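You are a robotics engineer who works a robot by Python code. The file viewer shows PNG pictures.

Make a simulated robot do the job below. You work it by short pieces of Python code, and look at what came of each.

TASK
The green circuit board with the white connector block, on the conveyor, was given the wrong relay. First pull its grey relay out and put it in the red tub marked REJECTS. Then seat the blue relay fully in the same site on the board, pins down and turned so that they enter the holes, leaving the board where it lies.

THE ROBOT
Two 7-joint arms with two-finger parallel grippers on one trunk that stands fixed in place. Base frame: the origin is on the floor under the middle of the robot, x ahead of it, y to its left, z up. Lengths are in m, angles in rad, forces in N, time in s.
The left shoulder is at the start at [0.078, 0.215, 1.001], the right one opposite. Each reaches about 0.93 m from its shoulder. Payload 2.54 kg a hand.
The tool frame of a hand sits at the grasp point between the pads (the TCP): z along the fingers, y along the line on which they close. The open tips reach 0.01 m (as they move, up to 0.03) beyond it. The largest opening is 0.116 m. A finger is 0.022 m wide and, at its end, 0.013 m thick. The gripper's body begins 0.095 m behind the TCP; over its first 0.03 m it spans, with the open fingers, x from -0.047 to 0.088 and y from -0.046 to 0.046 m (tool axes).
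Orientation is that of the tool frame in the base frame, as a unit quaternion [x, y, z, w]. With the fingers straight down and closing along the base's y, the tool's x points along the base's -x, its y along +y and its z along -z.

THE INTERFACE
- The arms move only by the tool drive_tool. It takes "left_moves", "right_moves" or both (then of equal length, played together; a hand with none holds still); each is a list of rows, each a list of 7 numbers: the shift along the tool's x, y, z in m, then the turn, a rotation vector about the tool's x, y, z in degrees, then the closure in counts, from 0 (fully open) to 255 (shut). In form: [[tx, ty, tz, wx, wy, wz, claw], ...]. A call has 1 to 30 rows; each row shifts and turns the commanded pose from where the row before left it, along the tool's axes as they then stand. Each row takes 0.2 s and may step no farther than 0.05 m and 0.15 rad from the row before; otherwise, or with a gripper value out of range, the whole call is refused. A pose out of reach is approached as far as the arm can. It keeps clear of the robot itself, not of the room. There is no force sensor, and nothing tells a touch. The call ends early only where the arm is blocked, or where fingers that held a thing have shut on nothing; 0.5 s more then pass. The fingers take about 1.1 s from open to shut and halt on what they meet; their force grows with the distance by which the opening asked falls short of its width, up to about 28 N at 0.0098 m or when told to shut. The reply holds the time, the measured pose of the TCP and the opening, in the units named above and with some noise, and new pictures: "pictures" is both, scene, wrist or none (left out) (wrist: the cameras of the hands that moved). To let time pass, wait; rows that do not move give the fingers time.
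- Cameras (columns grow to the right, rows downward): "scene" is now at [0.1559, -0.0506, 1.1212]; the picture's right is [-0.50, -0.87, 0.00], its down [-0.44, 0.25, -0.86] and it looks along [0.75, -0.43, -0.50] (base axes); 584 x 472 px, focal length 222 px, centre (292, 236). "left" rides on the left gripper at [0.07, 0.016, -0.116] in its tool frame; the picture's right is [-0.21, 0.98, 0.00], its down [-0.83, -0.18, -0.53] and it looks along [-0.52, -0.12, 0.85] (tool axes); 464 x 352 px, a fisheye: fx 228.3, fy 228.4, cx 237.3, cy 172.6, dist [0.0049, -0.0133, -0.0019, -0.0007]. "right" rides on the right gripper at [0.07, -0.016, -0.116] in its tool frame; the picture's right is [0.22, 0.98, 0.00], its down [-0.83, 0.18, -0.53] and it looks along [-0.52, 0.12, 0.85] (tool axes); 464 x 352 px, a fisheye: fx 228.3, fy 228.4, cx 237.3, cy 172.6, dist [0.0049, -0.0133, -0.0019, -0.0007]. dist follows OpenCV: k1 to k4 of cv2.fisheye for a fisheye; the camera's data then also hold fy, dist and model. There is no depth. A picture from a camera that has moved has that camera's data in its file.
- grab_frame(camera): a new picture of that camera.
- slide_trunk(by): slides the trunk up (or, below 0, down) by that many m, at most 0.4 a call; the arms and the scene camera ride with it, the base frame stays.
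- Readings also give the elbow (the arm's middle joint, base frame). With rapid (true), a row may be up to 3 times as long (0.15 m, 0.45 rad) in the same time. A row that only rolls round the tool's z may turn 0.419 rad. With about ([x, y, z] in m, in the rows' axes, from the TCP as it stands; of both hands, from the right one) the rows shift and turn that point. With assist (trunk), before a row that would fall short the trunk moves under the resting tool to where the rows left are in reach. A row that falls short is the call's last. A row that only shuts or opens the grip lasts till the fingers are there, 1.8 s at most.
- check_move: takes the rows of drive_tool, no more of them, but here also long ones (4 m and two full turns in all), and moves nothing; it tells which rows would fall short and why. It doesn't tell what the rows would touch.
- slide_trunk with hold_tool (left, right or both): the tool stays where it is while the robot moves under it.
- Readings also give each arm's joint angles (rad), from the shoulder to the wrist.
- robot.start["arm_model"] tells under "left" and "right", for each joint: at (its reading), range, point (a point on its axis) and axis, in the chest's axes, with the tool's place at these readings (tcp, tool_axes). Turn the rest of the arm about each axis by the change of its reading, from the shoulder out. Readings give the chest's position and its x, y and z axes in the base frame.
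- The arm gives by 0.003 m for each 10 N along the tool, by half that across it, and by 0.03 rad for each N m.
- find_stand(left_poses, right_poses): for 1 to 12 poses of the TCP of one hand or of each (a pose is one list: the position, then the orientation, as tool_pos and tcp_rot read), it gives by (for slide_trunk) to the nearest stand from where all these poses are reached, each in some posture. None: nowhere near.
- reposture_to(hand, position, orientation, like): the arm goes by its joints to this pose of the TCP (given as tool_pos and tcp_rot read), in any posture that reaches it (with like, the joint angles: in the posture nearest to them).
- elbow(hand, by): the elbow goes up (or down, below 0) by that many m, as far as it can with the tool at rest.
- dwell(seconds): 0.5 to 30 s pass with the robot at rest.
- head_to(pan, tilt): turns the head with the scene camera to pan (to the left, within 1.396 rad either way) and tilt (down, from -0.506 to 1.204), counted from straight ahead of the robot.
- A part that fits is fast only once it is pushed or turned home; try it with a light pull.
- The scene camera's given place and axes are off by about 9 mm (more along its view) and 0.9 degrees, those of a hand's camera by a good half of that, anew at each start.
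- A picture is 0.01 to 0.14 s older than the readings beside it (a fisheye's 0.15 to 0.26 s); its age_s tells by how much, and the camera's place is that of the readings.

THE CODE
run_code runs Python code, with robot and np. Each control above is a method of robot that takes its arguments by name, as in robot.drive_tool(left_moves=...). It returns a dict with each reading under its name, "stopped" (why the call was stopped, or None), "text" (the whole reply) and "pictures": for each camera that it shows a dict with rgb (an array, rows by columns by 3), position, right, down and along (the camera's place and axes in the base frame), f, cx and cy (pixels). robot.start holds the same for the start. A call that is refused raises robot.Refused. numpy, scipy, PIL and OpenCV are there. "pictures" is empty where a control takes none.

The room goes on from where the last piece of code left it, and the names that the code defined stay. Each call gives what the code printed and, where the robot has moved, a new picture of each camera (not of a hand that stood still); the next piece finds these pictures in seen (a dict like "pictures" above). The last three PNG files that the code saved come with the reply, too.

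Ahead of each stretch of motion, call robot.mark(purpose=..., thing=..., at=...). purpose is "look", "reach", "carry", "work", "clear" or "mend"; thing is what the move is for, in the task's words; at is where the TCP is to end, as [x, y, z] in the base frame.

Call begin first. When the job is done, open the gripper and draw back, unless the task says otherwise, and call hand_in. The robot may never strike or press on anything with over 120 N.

Request:
begin()

```text
The code runs in /workdir/runs/start0.
time: 0.0
left_tool_pos: [0.3336, 0.0092, 1.2044]
left_tcp_rot: [0.0, 1.0, 0.0, 0.001]
left_grip_width: 0.1162
left_joint angles: [2.527, 0.314, -1.447, 1.433, -0.641, 2.011, -1.738]
left_elbow: [0.2733, 0.3067, 1.28]
right_tool_pos: [0.3147, -0.2587, 1.223]
right_tcp_rot: [0.0, 1.0, -0.001, 0.001]
right_grip_width: 0.1161
right_joint angles: [0.147, 2.55, 0.579, 1.569, -0.436, 2.011, -2.616]
right_elbow: [0.0498, -0.3998, 1.2975]
trunk travel left (down, up): [-0.238, 0.051]
chest position: [0.0474, -0.0005, 1.0008]
chest axes: [[1.0, -0.0002, 0.0], [0.0002, 1.0, 0.0], [0.0, 0.0, 1.0]]
head pan, tilt: [-0.522, 0.527]
at 0 s; pictures: scene, right, left
```

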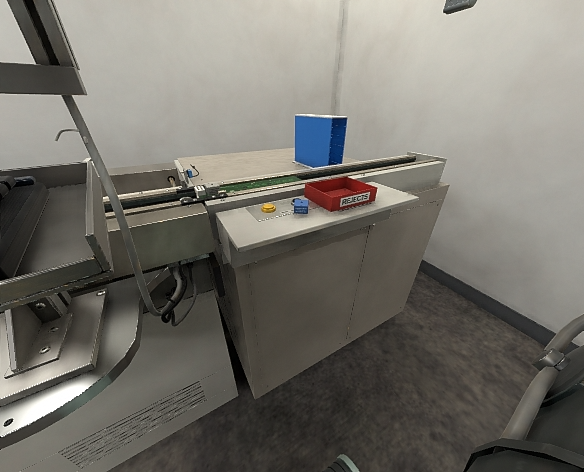

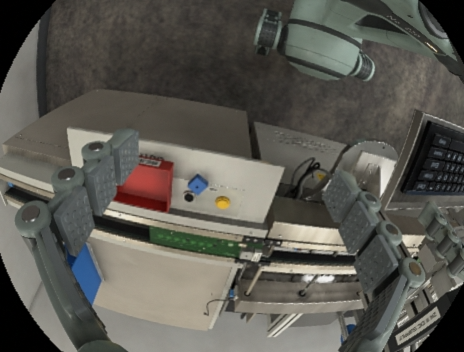

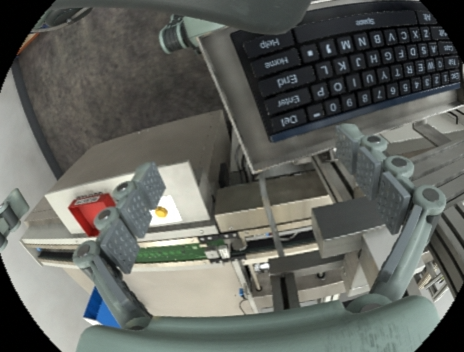

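```python
from PIL import Image
import cv2, json
print(robot.start.keys())
print(robot.start['text'])
print(json.dumps(robot.start['arm_model'],default=lambda o:np.array(o).tolist()))
P=robot.start['pictures']
for k,v in P.items():
    print(k,{a:b for a,b in v.items() if a!='rgb'})
def crop(p,box,s,name):
    im=Image.fromarray(np.asarray(p['rgb']).astype(np.uint8)).crop(box)
    im=im.resize((int(im.width*s),int(im.height*s)),Image.BICUBIC); im.save(name)
crop(P['scene'],(170,100,460,270),4,'a.png')
crop(P['right'],(90,130,290,290),5,'b.png')
crop(P['left'],(50,160,290,320),5,'c.png')
```

```text
dict_keys(['stopped', 'text', 'time', 'left_tool_pos', 'left_tcp_rot', 'left_grip_width', 'left_joint angles', 'left_elbow', 'right_tool_pos', 'right_tcp_rot', 'right_grip_width', 'right_joint angles', 'right_elbow', 'trunk travel left (down, up)', 'chest position', 'chest axes', 'head pan, tilt', 'pictures', 'arm_model'])
time: 0.0
left_tool_pos: [0.3336, 0.0092, 1.2044]
left_tcp_rot: [0.0, 1.0, 0.0, 0.001]
left_grip_width: 0.1162
left_joint angles: [2.527, 0.314, -1.447, 1.433, -0.641, 2.011, -1.738]
left_elbow: [0.2733, 0.3067, 1.28]
right_tool_pos: [0.3147, -0.2587, 1.223]
right_tcp_rot: [0.0, 1.0, -0.001, 0.001]
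right_grip_width: 0.1161
right_joint angles: [0.147, 2.55, 0.579, 1.569, -0.436, 2.011, -2.616]
right_elbow: [0.0498, -0.3998, 1.2975]
trunk travel left (down, up): [-0.238, 0.051]
chest position: [0.0474, -0.0005, 1.0008]
chest axes: [[1.0, -0.0002, 0.0], [0.0002, 1.0, 0.0], [0.0, 0.0, 1.0]]
head pan, tilt: [-0.522, 0.527]
{"left": {"at": [2.52689, 0.31364, -1.44653, 1.43239, -0.64088, 2.00992, -1.73765], "range": [[-1.15192, 2.96706], [-0.40143, 2.56563], [-2.56563, 2.56563], [0.03491, 2.51327], [-2.86234, 2.86234], [-2.00713, 2.00713], [-3.00197, 3.00197]], "point": [[0.03, 0.1506, 0.0], [0.03, 0.215, 0.0], [0.0876, 0.2474, 0.0816], [0.2235, 0.3041, 0.2784], [0.2505, 0.2158, 0.3392], [0.2853, 0.0095, 0.4377], [0.2853, 0.0094, 0.3827]], "axis": [[0.0, -1.0, 0.0], [-0.817, 0.0, 0.5767], [-0.5485, -0.3086, -0.7771], [0.8327, -0.1178, -0.541], [-0.1503, 0.8923, -0.4258], [0.9861, 0.1661, -0.0001], [0.0, 0.0007, 1.0]], "slides": [false, false, false, false, false, false, false], "tcp": [0.2853, 0.0093, 0.2027], "tool_axes": [[-1.0, 0.0, 0.0], [0.0, 1.0, -0.0007], [0.0, -0.0007, -1.0]]}, "right": {"at": [0.14678, 2.54923, 0.57945, 1.56888, -0.43633, 2.00992, -2.61625], "range": [[-1.15192, 2.96706], [-0.40143, 2.56563], [-2.56563, 2.56563], [0.03491, 2.51327], [-2.86234, 2.86234], [-2.00713, 2.00713], [-3.00197, 3.00197]], "point": [[0.03, -0.1506, 0.0], [0.03, -0.215, 0.0], [0.0173, -0.2736, 0.0862], [0.0032, -0.4013, 0.2957], [0.0859, -0.3632, 0.3585], [0.267, -0.2584, 0.4571], [0.267, -0.2584, 0.4021]], "axis": [[0.0, -1.0, 0.0], [-0.9893, 0.0, -0.1462], [-0.1213, -0.5583, 0.8207], [-0.6099, 0.6942, 0.3821], [0.7829, 0.4532, 0.4262], [-0.501, 0.8655, -0.0001], [0.0011, 0.0005, -1.0]], "slides": [false, false, false, false, false, false, false], "tcp": [0.2672, -0.2583, 0.2221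], "tool_axes": [[-1.0, 0.0007, -0.0011], [0.0007, 1.0, 0.0005], [0.0011, 0.0005, -1.0]]}}
scene {'position': array([ 0.1559, -0.0506,  1.1212]), 'right': array([-0.4985, -0.8669,  0.    ]), 'down': array([-0.4354,  0.2504, -0.8647]), 'along': array([ 0.7496, -0.4311, -0.5023]), 'f': 222.0, 'cx': 292.0, 'cy': 236.0, 'age_s': 0.106}
right {'position': array([ 0.2437, -0.2737,  1.3397]), 'right': array([-0.2145,  0.9767,  0.0012]), 'down': array([0.8253, 0.1806, 0.535 ]), 'along': array([ 0.5224,  0.1158, -0.8448]), 'f': 228.3, 'cx': 237.3, 'cy': 172.6, 'fy': 228.4, 'dist': array([ 0.0049, -0.0133, -0.0019, -0.0007]), 'model': 'fisheye', 'age_s': 0.238}
left {'position': array([0.262 , 0.026 , 1.3189]), 'right': array([ 2.141e-01,  9.769e-01, -8.000e-04]), 'down': array([ 0.8259, -0.1806,  0.5342]), 'along': array([ 0.5216, -0.115 , -0.8453]), 'f': 228.3, 'cx': 237.3, 'cy': 172.6, 'fy': 228.4, 'dist': array([ 0.0049, -0.0133, -0.0019, -0.0007]), 'model': 'fisheye', 'age_s': 0.261}
at 0 s; pictures: a.png, b.png, c.png
```

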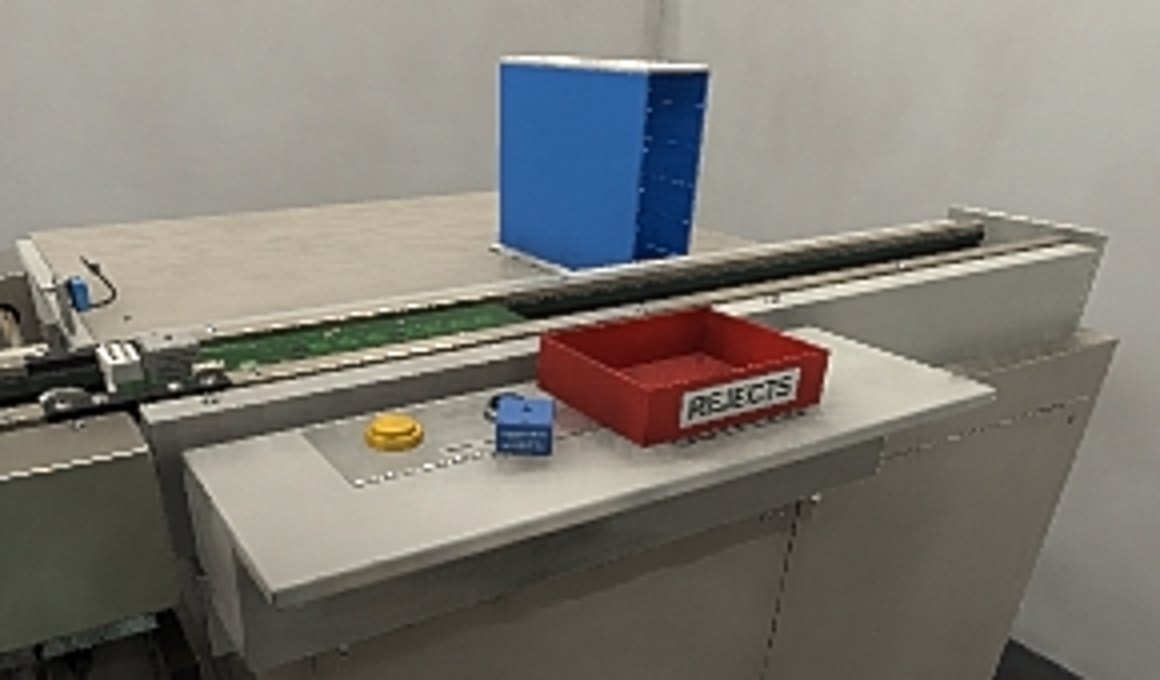

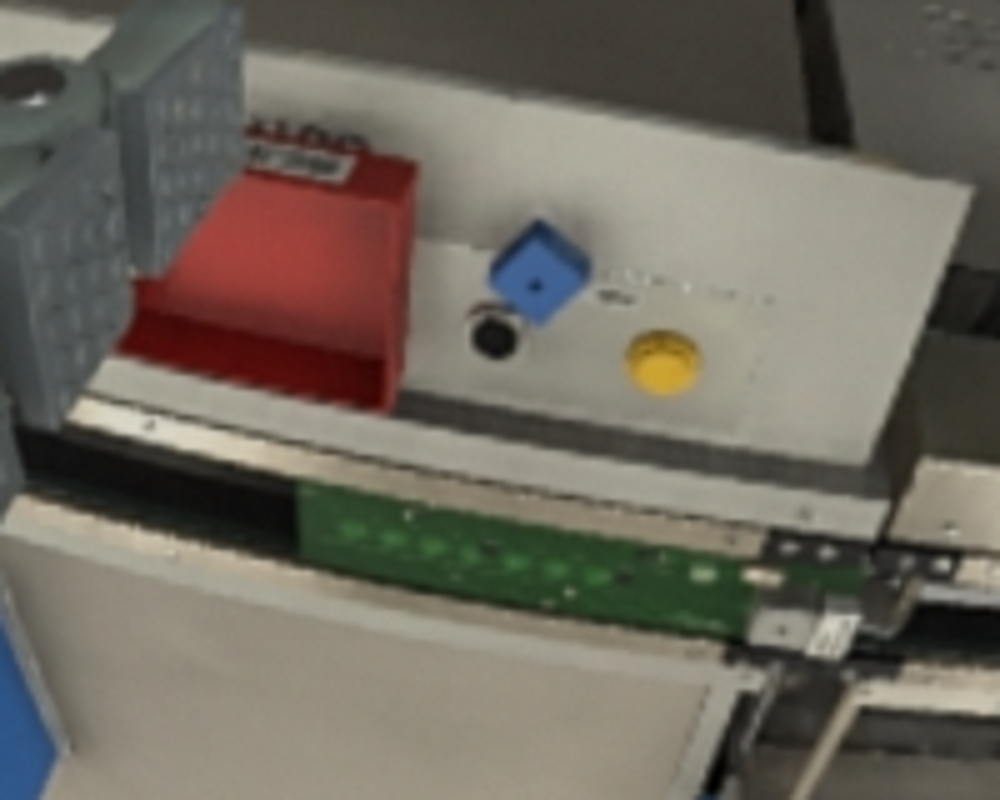

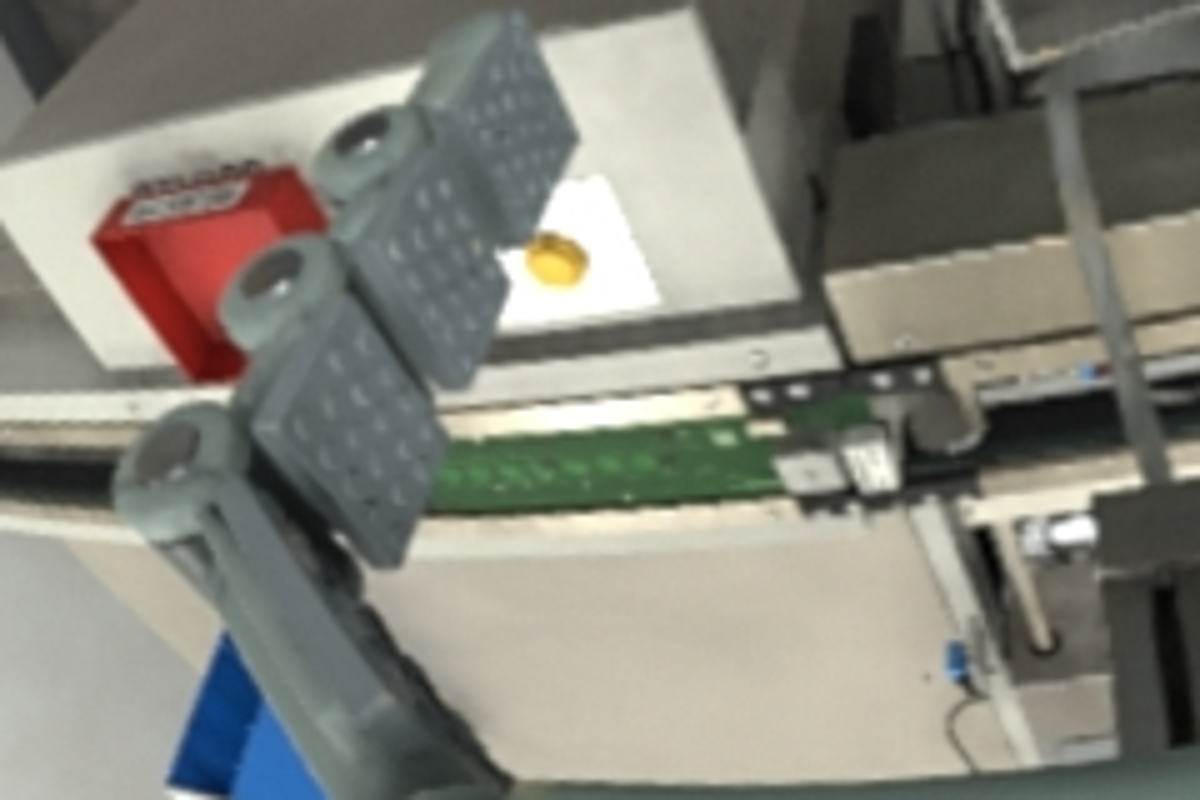

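```python
from scipy.spatial.transform import Rotation as Rot, Slerp
from scipy.optimize import least_squares
np.set_printoptions(precision=4,suppress=True,linewidth=150)
def camR(p): return np.stack([p['right'],p['down'],p['along']],1)
def ray(p,uv):
    u,v=uv
    if p.get('model')=='fisheye':
        x=(u-p['cx'])/p['f'];y=(v-p['cy'])/p['fy'];td=np.hypot(x,y);k=p['dist'];t=td
        for _ in range(20):
            t=td/(1+k[0]*t**2+k[1]*t**4+k[2]*t**6+k[3]*t**8)
        d=np.array([np.sin(t)*x/td,np.sin(t)*y/td,np.cos(t)])
    else:
        d=np.array([(u-p['cx'])/p['f'],(v-p['cy'])/p['f'],1])
    d=camR(p)@d
    return np.array(p['position']),d/np.linalg.norm(d)
def proj(p,X):
    X=np.asarray(X,float);c=(X-p['position'])@camR(p)
    if p.get('model')=='fisheye':
        r=np.hypot(c[...,0],c[...,1])+1e-12;t=np.arctan2(r,c[...,2]);k=p['dist']
        td=t*(1+k[0]*t**2+k[1]*t**4+k[2]*t**6+k[3]*t**8)
        return np.stack([p['cx']+p['f']*td*c[...,0]/r,p['cy']+p['fy']*td*c[...,1]/r],-1)
    return np.stack([p['cx']+p['f']*c[...,0]/c[...,2],p['cy']+p['f']*c[...,1]/c[...,2]],-1)
def tri(obs):
    A=np.zeros((3,3));b=np.zeros(3)
    for p,uv in obs:
        o,d=ray(p,uv);M=np.eye(3)-np.outer(d,d);A+=M;b+=M@o
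    X=np.linalg.solve(A,b)
    return X,[np.round(proj(p,X)-uv,1) for p,uv in obs]
def onz(p,uv,z):
    o,d=ray(p,uv);return o+d*(z-o[2])/d[2]
def c2(uv,box,s): return np.array(uv)/s+np.array(box[:2])-0.5
S=lambda u,v:(P['scene'],c2((u,v),(170,100),4))
Rr=lambda u,v:(P['right'],c2((u,v),(90,130),5))
L=lambda u,v:(P['left'],c2((u,v),(50,160),5))
print('yellow',tri([S(394,425),Rr(665,367),L(555,262)]))
print('blue',tri([S(526,409),Rr(536,285)]))
print('grey',tri([S(168,345),Rr(782,630),L(810,472)]))
print('white',tri([S(117,353),Rr(832,636),L(873,463)]))
print('shelf corner',tri([S(275,597),Rr(972,187),L(692,8)]))
print('shelf corner2',tri([S(185,453),Rr(868,465),L(797,298)]))
print('tub near-left top',tri([S(645,391),Rr(402,203)]))
print('tub far-left top',tri([S(541,335),Rr(390,412)]))
print('tub near-right top',tri([S(829,350),L(95,240)]))
print('tub far-right top',tri([S(706,307),L(195,382)]))
fr=[robot.grab_frame(camera='scene')['pictures']['scene'] for i in range(8)]
avg=dict(fr[0]);avg['rgb']=np.mean([f['rgb'] for f in fr],0)
crop(avg,(175,165,255,215),12,'a.png')
crop(avg,(275,180,335,225),14,'b.png')
crop(avg,(0,0,292,330),3,'c.png')
```

```text
yellow (array([ 0.5779, -0.2327,  0.9319]), [array([0.2, 0.5]), array([ 0.9, -2.1]), array([-0.1,  2.7])])
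blue (array([ 0.5446, -0.2974,  0.9409]), [array([0.2, 0.1]), array([0.1, 0.2])])
grey (array([ 0.7267, -0.1445,  0.9539]), [array([-1.1, -1. ]), array([-0.4, -3.3]), array([0.4, 2.3])])
white (array([ 0.7317, -0.1137,  0.9504]), [array([-1.5, -0.2]), array([-0.1, -3.1]), array([-0.4,  3. ])])
shelf corner (array([ 0.4621, -0.1226,  0.9218]), [array([-1.8,  0.2]), array([-0.1, -1.7]), array([-0.7,  1.7])])
shelf corner2 (array([ 0.6252, -0.1244,  0.9242]), [array([-2. , -0.9]), array([-0.7, -2.7]), array([-0.1,  1.7])])
tub near-left top (array([ 0.5114, -0.3558,  0.95  ]), [array([1.3, 0.6]), array([0.7, 1.3])])
tub far-left top (array([ 0.6256, -0.3582,  0.9522]), [array([-0.1, -0. ]), array([-0. , -0.1])])
tub near-right top (array([ 0.4944, -0.4766,  0.9613]), [array([ 1.3, -0.6]), array([ 1., -0.])])
tub far-right top (array([ 0.5995, -0.4766,  0.9621]), [array([ 1.2, -0.7]), array([ 1.1, -0.1])])
at 0 s; pictures: a.png, b.png, c.png
```

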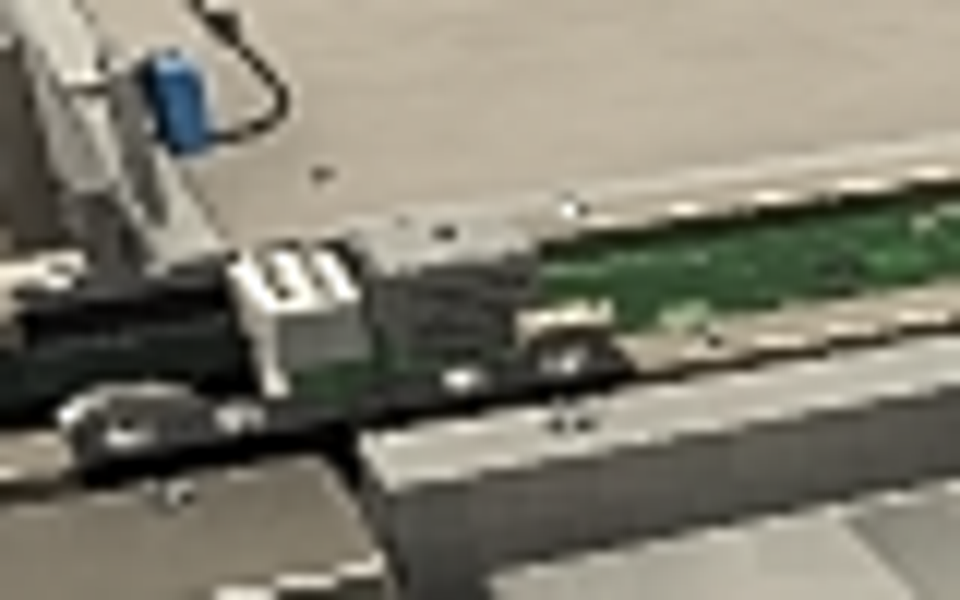

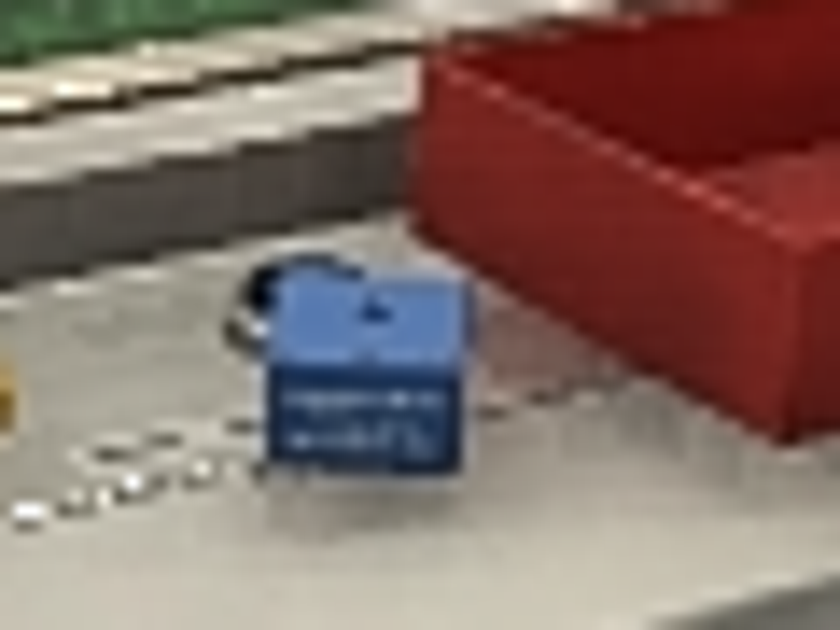

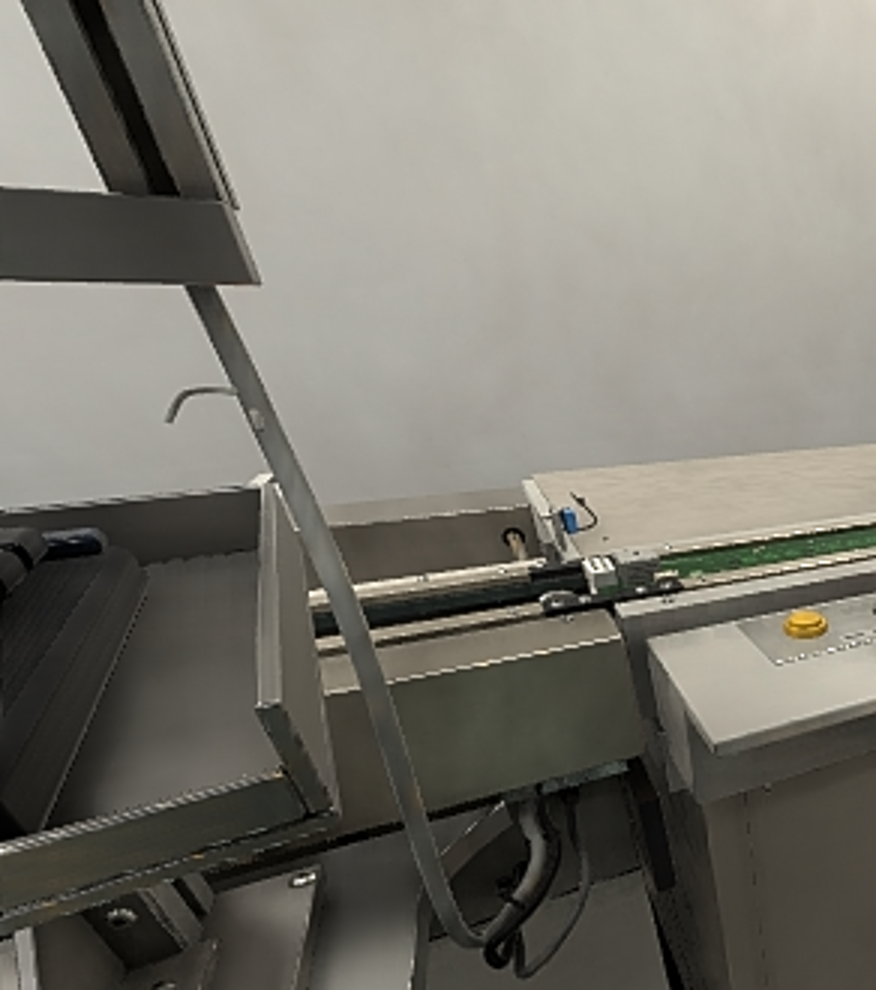

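```python
def grab(cam,n=6):
    fr=[robot.grab_frame(camera=cam) for i in range(n)]
    ps=[f['pictures'][cam] for f in fr]
    a=dict(ps[0]);a['rgb']=np.mean([f['rgb'] for f in ps],0)
    a['position']=np.mean([f['position'] for f in ps],0)
    R=Rot.from_matrix([camR(f) for f in ps]).mean().as_matrix()
    a['right'],a['down'],a['along']=R.T
    a['sd']=np.std([f['position'] for f in ps],0)
    a['last']=fr[-1]
    return a
R0=grab('right',10);L0=grab('left',10);S0=grab('scene',10)
print(R0['last']['text']);print(R0['position'],R0['sd'],S0['sd'])
crop(L0,(180,100,464,352),4,'a.png')
crop(R0,(175,165,225,210),18,'b.png')
crop(R0,(225,228,285,278),16,'c.png')
print(robot.find_stand(right_poses=[[0.727,-0.145,0.94]+list(Rot.from_matrix(np.array([[0,1,0],[1,0,0],[0,0,-1.]]).T).as_quat())])['text'])
```

```text
taken
[ 0.2437 -0.2737  1.3397] [0. 0. 0.] [0. 0. 0.]
by: None
at 0 s; pictures: scene, a.png, b.png, c.png
```

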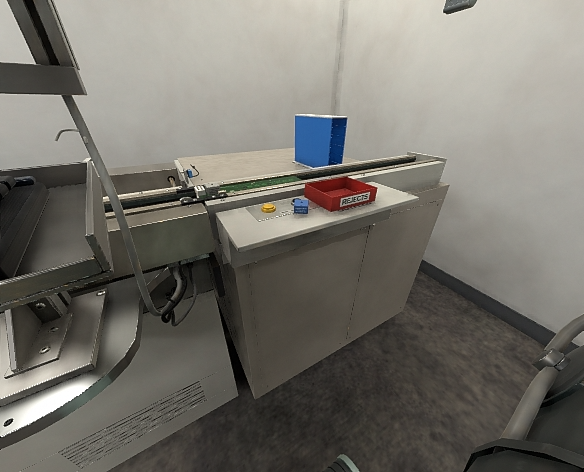

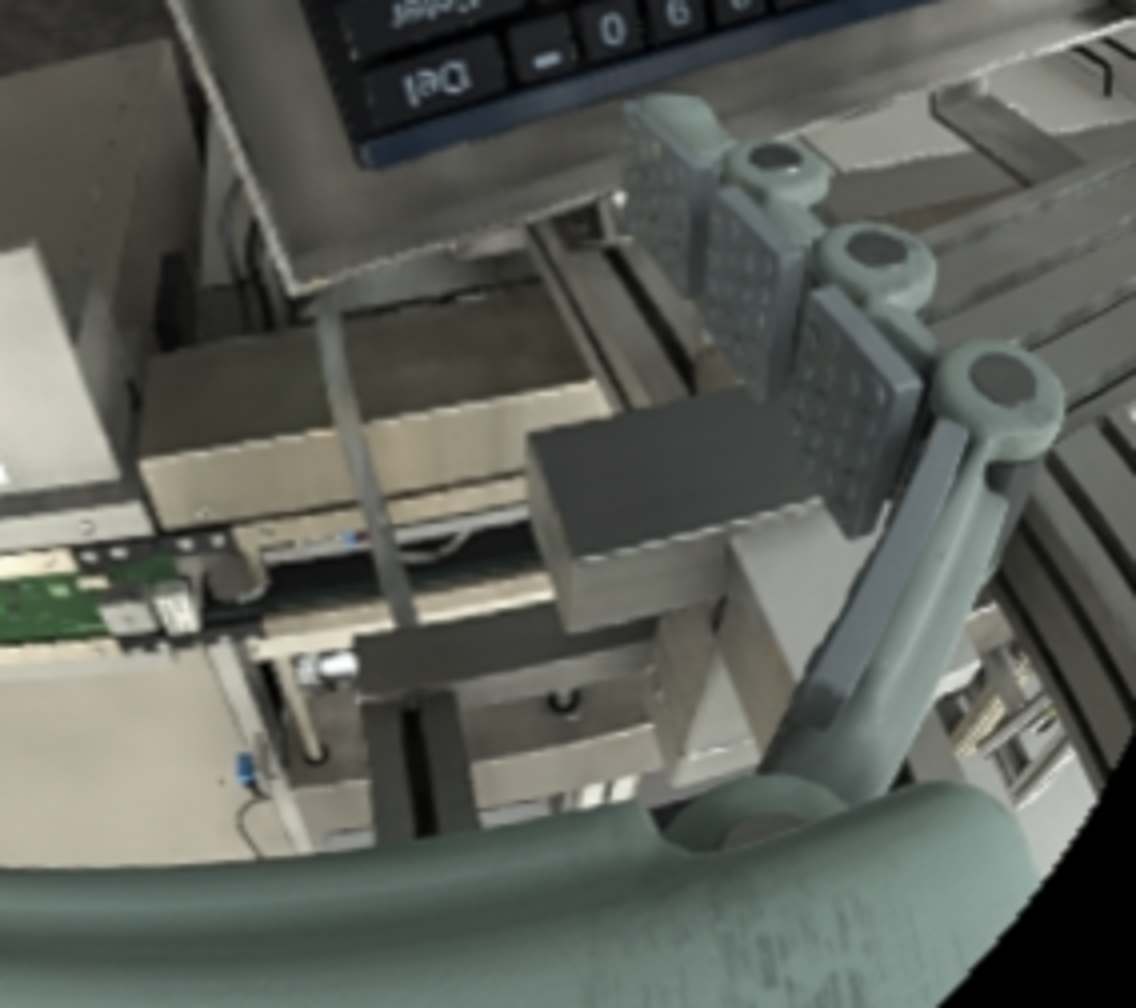

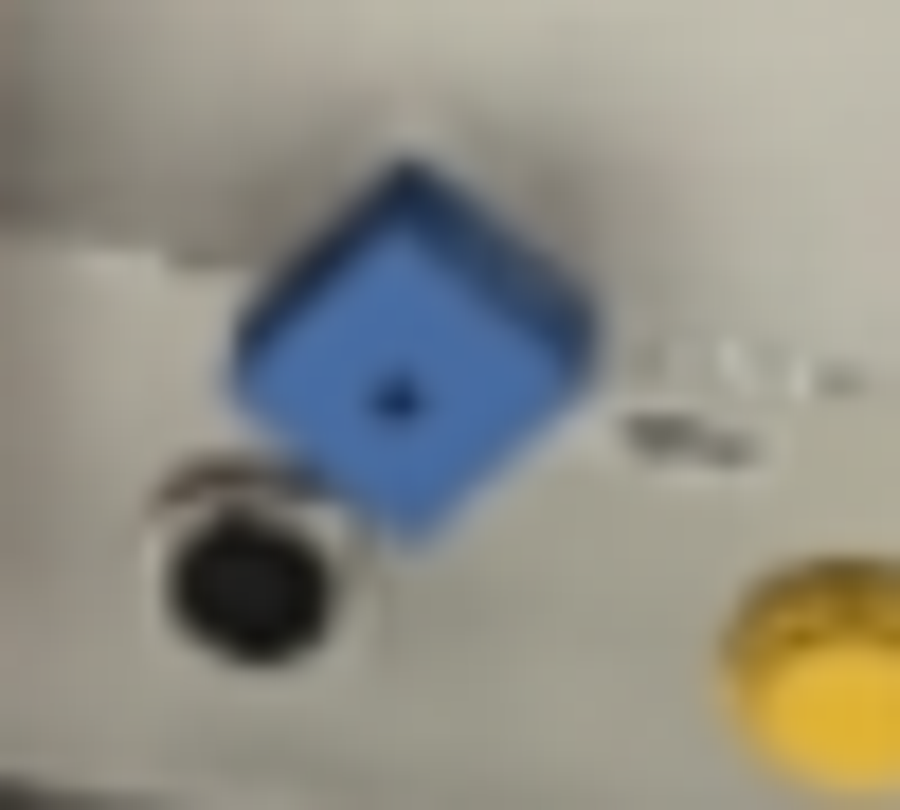

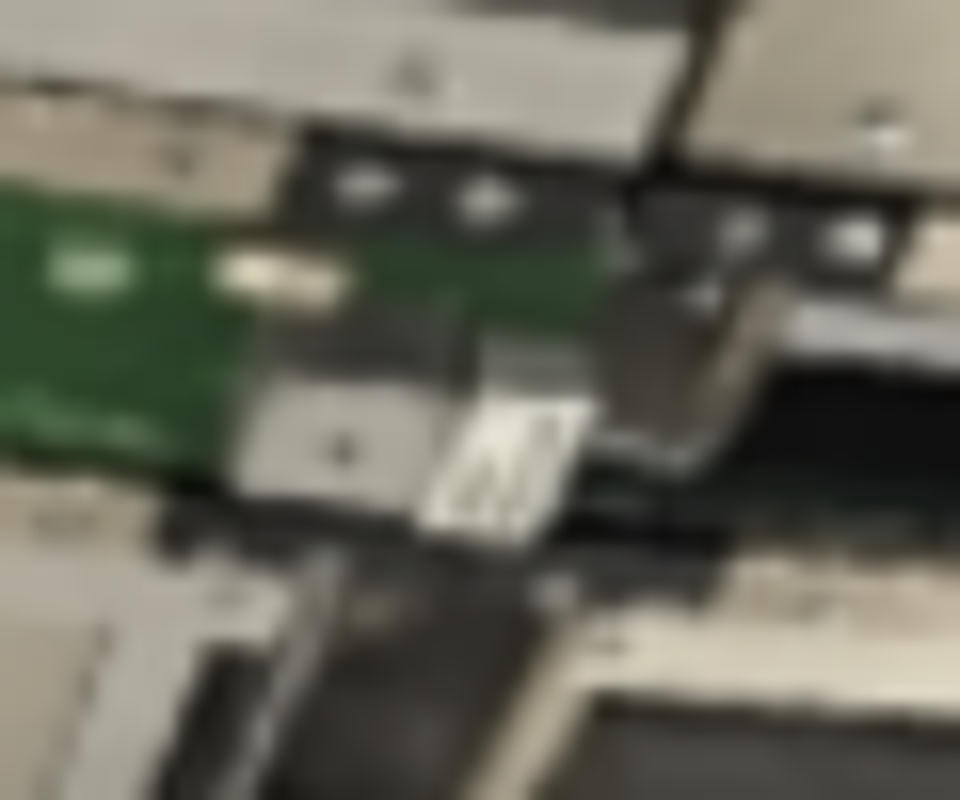

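```python
def Ryaw(deg):  # fingers down, tool x at this yaw
    a=np.radians(deg);x=np.array([np.cos(a),np.sin(a),0]);z=np.array([0,0,-1.]);return np.stack([x,np.cross(z,x),z],1)
cmd={'p':np.array(robot.start['right_tool_pos']),'R':Rot.from_quat(robot.start['right_tcp_rot']).as_matrix(),'g':0}
def row(p0,R0_,p1,R1,g):
    return list(R0_.T@(np.array(p1)-p0))+list(np.degrees(Rot.from_matrix(R0_.T@R1).as_rotvec()))+[g]
for x in (0.66,0.69,0.70,0.71,0.72,0.73):
    print(x,[robot.find_stand(right_poses=[[x,-0.145,0.94]+list(Rot.from_matrix(Ryaw(y)).as_quat())])['text'] for y in (90,-90)])
for tgt in ([0.727,-0.145,1.03],[0.727,-0.145,0.98],[0.727,-0.145,0.94],[0.71,-0.145,0.94]):
    print(tgt,robot.check_move(right_moves=[row(cmd['p'],cmd['R'],tgt,Ryaw(90),100)])['text'])
print('monitor corner',tri([(S0,c2((235,203),(0,0),3)),(L0,c2((358,698),(180,100),4))]))
print('monitor corner',tri([(S0,c2((260,283),(0,0),3)),(L0,c2((355,637),(180,100),4))]))
print('tray corner',tri([(S0,c2((268,478),(0,0),3)),(L0,c2((298,293),(180,100),4))]))
for uv in [(405,222),(590,385),(412,556),(222,388)]: print(onz(R0,c2(uv,(175,165),18),0.941))
for uv in [(262,372),(445,388),(415,515),(232,492)]: print(onz(R0,c2(uv,(225,228),16),0.954))
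```

```text
0.66 ['by: 0.0', 'by: 0.0']
0.69 ['by: 0.0', 'by: 0.0']
0.7 ['by: 0.0', 'by: 0.0']
0.71 ['by: None', 'by: None']
0.72 ['by: None', 'by: None']
0.73 ['by: None', 'by: None']
[0.727, -0.145, 1.03] right hand would fall short: row 1 (row 1: joint 2, 6 at its end (1 is at the shoulder); short by 0.209 m and 0.698 rad; the last pose is in reach with the trunk moved by 0.05 m; with assist the robot looks for a place from which the rows are in reach)
[0.727, -0.145, 0.98] right hand would fall short: row 1 (row 1: joint 2, 6 at its end (1 is at the shoulder); short by 0.191 m and 0.611 rad; another posture of the arm reaches the last pose; with assist the robot looks for a place from which the rows are in reach)
[0.727, -0.145, 0.94] right hand would fall short: row 1 (row 1: joint 2 at its end (1 is at the shoulder); short by 0.178 m and 0.559 rad; another posture of the arm reaches the last pose; with assist the robot looks for a place from which the rows are in reach)
[0.71, -0.145, 0.94] right hand would fall short: row 1 (row 1: joint 2 at its end (1 is at the shoulder); short by 0.156 m and 0.489 rad; another posture of the arm reaches the last pose; with assist the robot looks for a place from which the rows are in reach)
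monitor corner (array([0.5259, 0.0055, 1.1567]), [array([-5.7,  1.2]), array([-3.7,  1.7])])
monitor corner (array([0.5241, 0.007 , 1.1326]), [array([-5.4,  1.3]), array([-3.5,  1.6])])
tray corner (array([0.4153, 0.008 , 1.0813]), [array([-8.1,  2.3]), array([-4.3,  2.2])])
[ 0.5188 -0.3     0.941 ]
[ 0.5373 -0.2752  0.941 ]
[ 0.5683 -0.2934  0.941 ]
[ 0.5478 -0.3194  0.941 ]
[ 0.7228 -0.1582  0.954 ]
[ 0.721  -0.1268  0.954 ]
[ 0.7582 -0.1223  0.954 ]
[ 0.7578 -0.1555  0.954 ]
at 0 s; pictures: scene
```

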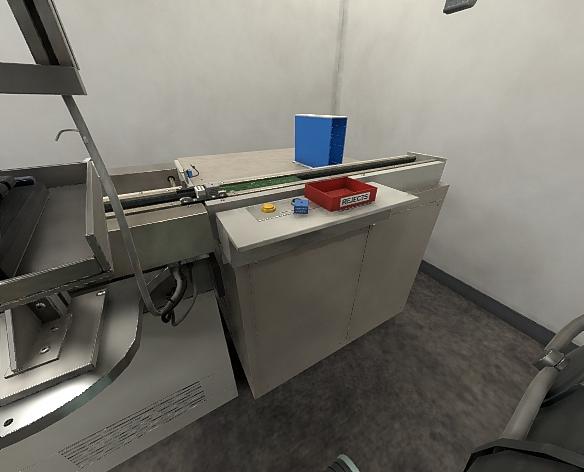

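```python
AM=robot.start['arm_model']
def fk(q,side='right',chest=np.array([0.0474,-0.0005,1.0008]),full=False):
    m=AM[side];Rm=np.eye(3);t=np.zeros(3);pts=[];axs=[]
    for i in range(7):
        p=np.array(m['point'][i]);a=np.array(m['axis'][i]);a/=np.linalg.norm(a)
        pts.append(Rm@p+t+chest);axs.append(Rm@a)
        Ri=Rot.from_rotvec(a*(q[i]-m['at'][i])).as_matrix()
        t=t+Rm@(p-Ri@p);Rm=Rm@Ri
    pos=Rm@np.array(m['tcp'])+t+chest;Rt=Rm@np.array(m['tool_axes']).T
    return (pos,Rt,np.array(pts),np.array(axs)) if full else (pos,Rt)
rng=np.array(AM['right']['range'])
def ik(p,Rt,q0,dz=0,side='right',w=1e-3):
    ch=np.array([0.0474,-0.0005,1.0008+dz])
    def f(q):
        a,b=fk(q,side,ch);return np.r_[a-p,0.3*Rot.from_matrix(b@Rt.T).as_rotvec(),w*(q-q0)]
    s=least_squares(f,np.clip(q0,rng[:,0]+1e-3,rng[:,1]-1e-3),bounds=(rng[:,0],rng[:,1]))
    return s.x,np.linalg.norm(s.fun[:6]),fk(s.x,side,ch,True)[2][3]
q0=np.array(robot.start['right_joint angles'])
rs=np.random.RandomState(0)
for dz in (0,0.05):
  for yaw in (90,-90):
    print('dz',dz,'yaw',yaw)
    for i in range(8):
        qq=q0 if i==0 else rs.uniform(rng[:,0],rng[:,1])
        q,e,el=ik(np.array([0.73,-0.145,0.945]),Ryaw(yaw),qq,dz)
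        if e<0.003 or i==0: print(q,round(e,4),el)
```

```text
dz 0 yaw 90
[-1.1519  2.5656  1.3397  1.2342 -1.2528  1.5127 -0.934 ] 0.0862 [ 0.3571 -0.3898  1.1203]
[ 1.9064  0.1178 -1.8678  0.4705 -1.1943  1.7546 -1.233 ] 0.0001 [ 0.4096 -0.2377  1.1105]
[ 1.6656  0.0497 -0.7255  0.4695  0.811  -2.0071  1.8567] 0.0001 [ 0.4246 -0.2197  1.0488]
[ 1.9579  0.0942 -2.1131  0.4689 -0.9593  1.704  -1.2617] 0.0 [ 0.4054 -0.2314  1.1234]
[ 1.8264 -0.3345  1.5171  0.4687  1.5837  1.8483 -1.71  ] 0.0 [ 0.4033 -0.1195  1.0871]
[ 1.7804 -0.3292  1.3159  0.4718 -1.3711 -1.8933  1.4349] 0.0001 [ 0.4064 -0.1207  1.0759]
dz 0 yaw -90
[-1.0547  2.5656  1.1888  1.8085 -1.6527  1.2456 -3.002 ] 0.242 [ 0.3451 -0.3906  1.1441]
[ 2.0054 -0.2674  2.3745  0.4695  0.7942  1.6724  1.5029] 0.0001 [ 0.3929 -0.1364  1.1315]
[ 1.6674  0.0528 -0.7406  0.471   0.8273 -2.0049 -1.2815] 0.0 [ 0.4245 -0.2206  1.0492]
[ 1.7847 -0.3286  1.3336  0.4686  1.7545  1.8891  1.4359] 0.0 [ 0.4062 -0.1209  1.077 ]
[ 1.8552 -0.3352  1.6416  0.4708 -1.6728 -1.8204 -1.7099] 0.0 [ 0.4013 -0.1192  1.094 ]
dz 0.05 yaw 90
[-1.1519  2.5656  1.2223  1.275  -1.2157  1.4014 -0.9324] 0.0831 [ 0.3576 -0.3904  1.1681]
[ 1.681  -0.4014  1.2869  0.6232  1.7804  1.843  -1.7785] 0.0 [ 0.4044 -0.0964  1.0926]
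[ 1.8759  0.1817 -1.9386  0.6242 -1.1476  1.6395 -1.1694] 0.0001 [ 0.411  -0.2605  1.1484]
[ 1.5224  0.0821 -0.654   0.6241  0.7396 -2.0071  1.8939] 0.0001 [ 0.4275 -0.2321  1.0497]
[ 1.6143 -0.3753  1.0497  0.6234  1.9985  1.9085 -1.7559] 0.0 [ 0.4086 -0.1034  1.0752]
[ 2.0241  0.0618 -2.5656  0.6237 -0.5398  1.4936 -1.2994] 0.0 [ 0.3993 -0.2263  1.189 ]
dz 0.05 yaw -90
[-1.0376  2.5656  1.0237  1.8486 -1.7294  1.0705 -3.002 ] 0.2299 [ 0.3435 -0.3918  1.1957]
[ 2.0239 -0.2802  2.5656  0.6233  0.6339  1.5106  1.4894] 0.0 [ 0.3898 -0.1292  1.1843]
[ 1.8865  0.1779 -1.9753  0.6246  2.0285 -1.6292 -1.1743] 0.0 [ 0.4103 -0.2594  1.1513]
at 0 s; pictures: none, as the robot has not moved
```

```python
robot.mark(purpose='look',thing='green circuit board and the room around it',at=list(cmd['p']))
r=robot.head_to(pan=-0.15,tilt=0.1);print(r['text'])
S1=grab('scene',10)
crop(S1,(0,0,584,472),2,'a.png')
for tgt in ([0.60,-0.22,1.10],[0.66,-0.18,1.08],[0.70,-0.15,1.05]):
    qt,e,el=ik(np.array(tgt),Ryaw(90),np.array([2.1,0.4,-2.1,0.9,-1,1.7,-1.1]),0.05)
    print(qt,e,el)
    for s in np.linspace(0,1,9):
        a,b,pts,_=fk(q0+s*(qt-q0),'right',np.array([0.0474,-0.0005,1.0508]),True);print(a,b[:,2],pts[3])
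```

```text
time: 1.3
left_tool_pos: [0.3336, 0.0092, 1.2044]
left_tcp_rot: [0.0, 1.0, 0.0, 0.001]
left_grip_width: 0.1162
left_joint angles: [2.527, 0.314, -1.447, 1.433, -0.641, 2.011, -1.738]
left_elbow: [0.2699, 0.3045, 1.2796]
right_tool_pos: [0.3148, -0.2586, 1.223]
right_tcp_rot: [-0.001, 1.0, -0.001, 0.001]
right_grip_width: 0.1161
right_joint angles: [0.147, 2.55, 0.579, 1.569, -0.436, 2.011, -2.616]
right_elbow: [0.0498, -0.3998, 1.2975]
trunk travel left (down, up): [-0.238, 0.051]
chest position: [0.0474, -0.0005, 1.0008]
chest axes: [[1.0, 0.0, 0.0], [0.0, 1.0, 0.0], [0.0, 0.0, 1.0]]
head pan, tilt: [-0.152, 0.101]
[ 2.3251  0.5368 -2.0495  1.1839 -0.9697  1.771  -1.0194] 2.8629654348180353e-06 [ 0.3094 -0.3793  1.2562]
[ 0.3143 -0.2588  1.2729] [-0.0001 -0.0006 -1.    ] [ 0.0505 -0.4016  1.3466]
[ 0.3012 -0.3818  1.2649] [ 0.1627  0.2706 -0.9489] [-0.0012 -0.4735  1.2747]
[ 0.3085 -0.4677  1.2069] [ 0.2529  0.506  -0.8246] [-0.0086 -0.5273  1.186 ]
[ 0.3537 -0.4947  1.1307] [ 0.2372  0.6838 -0.69  ] [ 0.0302 -0.5584  1.1059]
[ 0.425  -0.4608  1.0709] [ 0.1261  0.7805 -0.6123] [ 0.1039 -0.565   1.0573]
[ 0.4952 -0.385   1.0425] [-0.0263  0.7704 -0.6371] [ 0.1909 -0.5471  1.0534]
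[ 0.5456 -0.2999  1.04  ] [-0.1378  0.6329 -0.7619] [ 0.2664 -0.5074  1.0947]
[ 0.5774 -0.2385  1.0562] [-0.1345  0.3662 -0.9208] [ 0.3097 -0.4498  1.169 ]
[ 0.6  -0.22  1.1 ] [-0. -0. -1.] [ 0.3094 -0.3793  1.2562]
[ 2.1921  0.3353 -2.0487  0.8846 -0.9707  1.7624 -1.1057] 5.85182654844431e-07 [ 0.3562 -0.314   1.2391]
[ 0.3143 -0.2588  1.2729] [-0.0001 -0.0006 -1.    ] [ 0.0505 -0.4016  1.3466]
[ 0.3088 -0.3907  1.2662] [ 0.1738  0.3089 -0.9351] [ 0.0051 -0.4794  1.2699]
[ 0.3246 -0.4849  1.2012] [ 0.2677  0.5612 -0.7832] [ 0.0056 -0.5349  1.1762]
[ 0.3805 -0.5127  1.1131] [ 0.2451  0.741  -0.6252] [ 0.0537 -0.5628  1.0922]
[ 0.463  -0.4702  1.0415] [ 0.1194  0.835  -0.5371] [ 0.1365 -0.5609  1.0418]
[ 0.5414 -0.3804  1.0052] [-0.0521  0.822  -0.5671] [ 0.2311 -0.5303  1.0381]
[ 0.5965 -0.2819  1.    ] [-0.1799  0.6773 -0.7134] [ 0.3113 -0.4749  1.0802]
[ 0.6324 -0.2102  1.0206] [-0.1735  0.3929 -0.9031] [ 0.3565 -0.4005  1.1545]
[ 0.66 -0.18  1.08] [ 0.  0. -1.] [ 0.3562 -0.314   1.2391]
[ 2.0741  0.1772 -2.0557  0.6301 -0.978   1.7591 -1.1838] 6.131090537402001e-06 [ 0.3863 -0.2599  1.2103]
[ 0.3143 -0.2588  1.2729] [-0.0001 -0.0006 -1.    ] [ 0.0505 -0.4016  1.3466]
[ 0.3152 -0.3989  1.2667] [ 0.1822  0.3385 -0.9232] [ 0.0104 -0.4839  1.266 ]
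[ 0.3374 -0.5007  1.1937] [ 0.2795  0.6008 -0.749 ] [ 0.0169 -0.5403  1.1679]
[ 0.4008 -0.529   1.0919] [ 0.2538  0.7785 -0.5741] [ 0.0714 -0.5648  1.0799]
[ 0.49   -0.4788  1.0065] [ 0.1197  0.8692 -0.4798] [ 0.1602 -0.5552  1.0262]
[ 0.5725 -0.3777  0.9601] [-0.0661  0.8549 -0.5146] [ 0.2593 -0.5136  1.0201]
[ 0.6297 -0.2699  0.9506] [-0.2093  0.7056 -0.677 ] [ 0.342  -0.4452  1.06  ]
[ 0.6686 -0.1915  0.9755] [-0.2041  0.4082 -0.8898] [ 0.3876 -0.3577  1.1309]
[ 0.7  -0.15  1.05] [ 0.  0. -1.] [ 0.3863 -0.2599  1.2103]
at 1 s; pictures: scene, a.png
```

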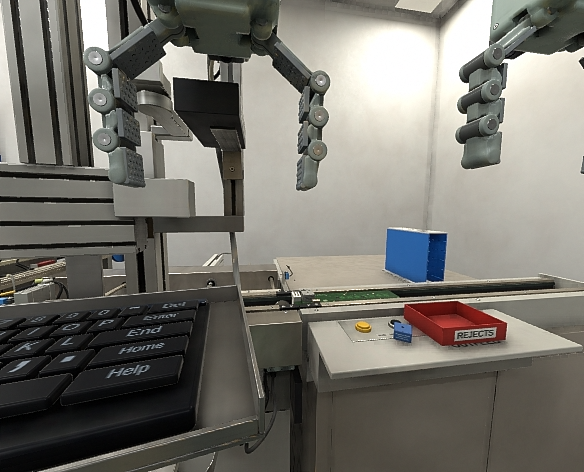

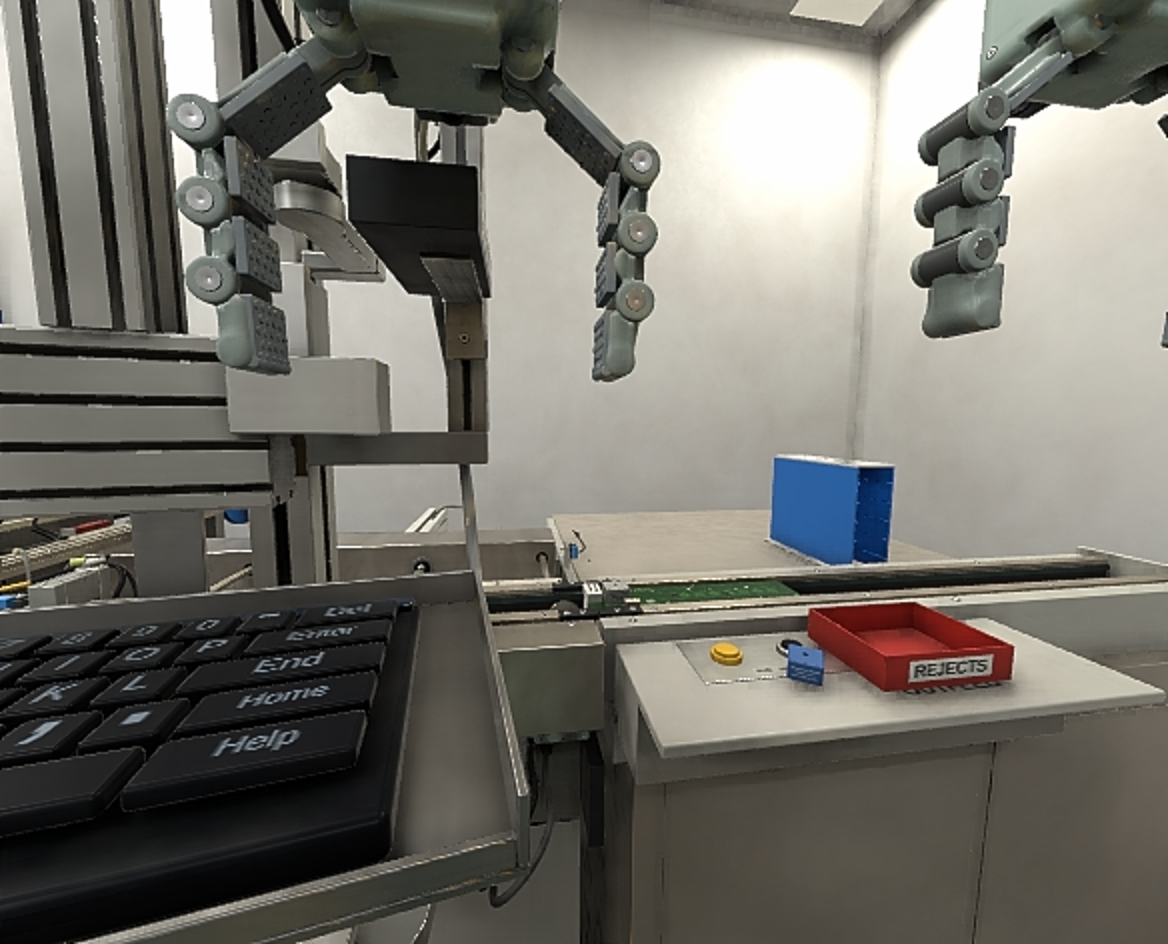

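```python
tgt=np.array([0.59,-0.22,1.12]);Rt=Ryaw(-70)
qt,e,el=ik(tgt,Rt,np.array([2.2,0.5,-2.0,1.1,-1,1.7,1.8]),0.05);print(qt,e,el)
robot.mark(purpose='reach',thing='grey relay',at=[0.727,-0.145,0.945])
r=robot.slide_trunk(by=0.05,hold_tool='left');print(r['text'])
try:
    r=robot.reposture_to(hand='right',position=list(tgt),orientation=list(Rot.from_matrix(Rt).as_quat()),like=list(qt));print(r['text'])
except robot.Refused as ex: print('refused',ex)
```

```text
[ 2.3298  0.5466 -1.9876  1.177  -0.9904  1.8299  1.7922] 6.849694608478847e-07 [ 0.3067 -0.3818  1.2572]
time: 2.6
left_tool_pos: [0.334, 0.0093, 1.2039]
left_tcp_rot: [0.0, 1.0, 0.0, 0.001]
left_grip_width: 0.1162
left_joint angles: [2.478, 0.37, -1.468, 1.611, -0.663, 1.894, -1.695]
left_elbow: [0.2849, 0.3188, 1.3145]
right_tool_pos: [0.3154, -0.2577, 1.2713]
right_tcp_rot: [0.0, 1.0, -0.001, 0.001]
right_grip_width: 0.1161
right_joint angles: [0.148, 2.548, 0.578, 1.573, -0.436, 2.007, -2.616]
right_elbow: [0.0499, -0.4022, 1.3438]
trunk travel left (down, up): [-0.288, 0.001]
chest position: [0.047, -0.0004, 1.0522]
chest axes: [[1.0, 0.0, 0.0], [0.0, 1.0, 0.0], [0.0, 0.0, 1.0]]
head pan, tilt: [-0.152, 0.099]
time: 9.0
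left_tool_pos: [0.3339, 0.0093, 1.2045]
left_tcp_rot: [0.0, 1.0, 0.0, 0.001]
left_grip_width: 0.1162
left_joint angles: [2.478, 0.368, -1.468, 1.606, -0.661, 1.897, -1.696]
left_elbow: [0.2827, 0.3229, 1.317]
right_tool_pos: [0.5892, -0.22, 1.1191]
right_tcp_rot: [0.82, -0.573, -0.001, 0.0]
right_grip_width: 0.1161
right_joint angles: [2.342, 0.545, -2.011, 1.18, -0.976, 1.82, 1.785]
right_elbow: [0.3092, -0.3832, 1.2599]
trunk travel left (down, up): [-0.288, 0.001]
chest position: [0.0481, -0.0002, 1.0506]
chest axes: [[1.0, 0.0, 0.0], [0.0, 1.0, -0.0001], [0.0, 0.0001, 1.0]]
head pan, tilt: [-0.152, 0.101]
at 9 s; pictures: scene, right
```

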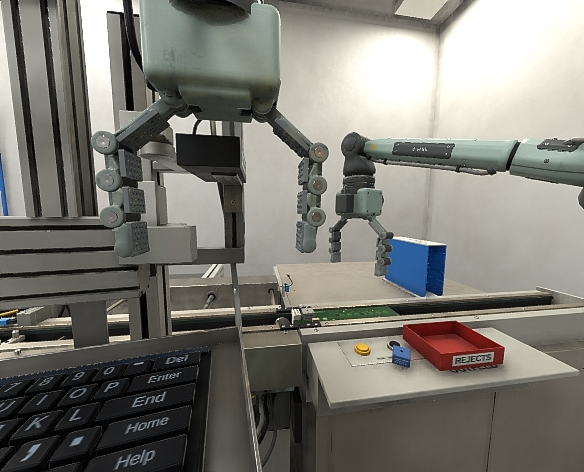

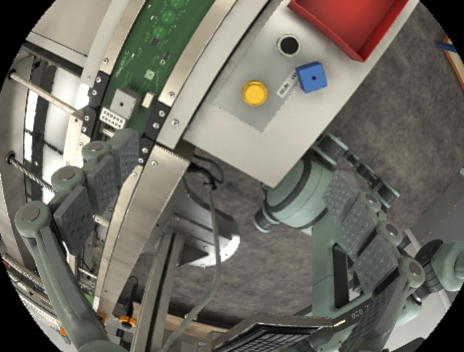

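```python
R1=grab('right',10);S2=grab('scene',10);R1['rd']=r;R0['rd']=robot.start
crop(R1,(70,55,190,175),8,'a.png')
crop(R1,(230,0,400,130),6,'b.png')
def ortho(p,c,z,half,res,name=None):
    n=int(2*half/res);a=(np.arange(n)-(n-1)/2)*res
    X=np.stack(np.broadcast_arrays(c[0]-a[:,None],c[1]-a[None,:],z),-1)  # up=+x, right=-y
    uv=proj(p,X).astype(np.float32)
    im=cv2.remap(np.asarray(p['rgb'],np.float32),uv[...,0],uv[...,1],cv2.INTER_CUBIC)
    im=np.clip(im,0,255).astype(np.uint8)
    if name: Image.fromarray(im).save(name)
    return im
ortho(R1,(0.73,-0.145),0.95,0.07,0.00015,'c.png');
print({a:b for a,b in R1.items() if a not in('rgb','last','rd')})
```

```text
{'position': array([ 0.6275, -0.2799,  1.2363]), 'right': array([-0.8432, -0.5376,  0.0004]), 'down': array([-0.4541,  0.7127,  0.5346]), 'along': array([-0.2877,  0.4506, -0.8451]), 'f': 228.3, 'cx': 237.3, 'cy': 172.6, 'fy': 228.4, 'dist': array([ 0.0049, -0.0133, -0.0019, -0.0007]), 'model': 'fisheye', 'age_s': 0.226, 'sd': array([0., 0., 0.])}
at 9 s; pictures: a.png, b.png, c.png
```

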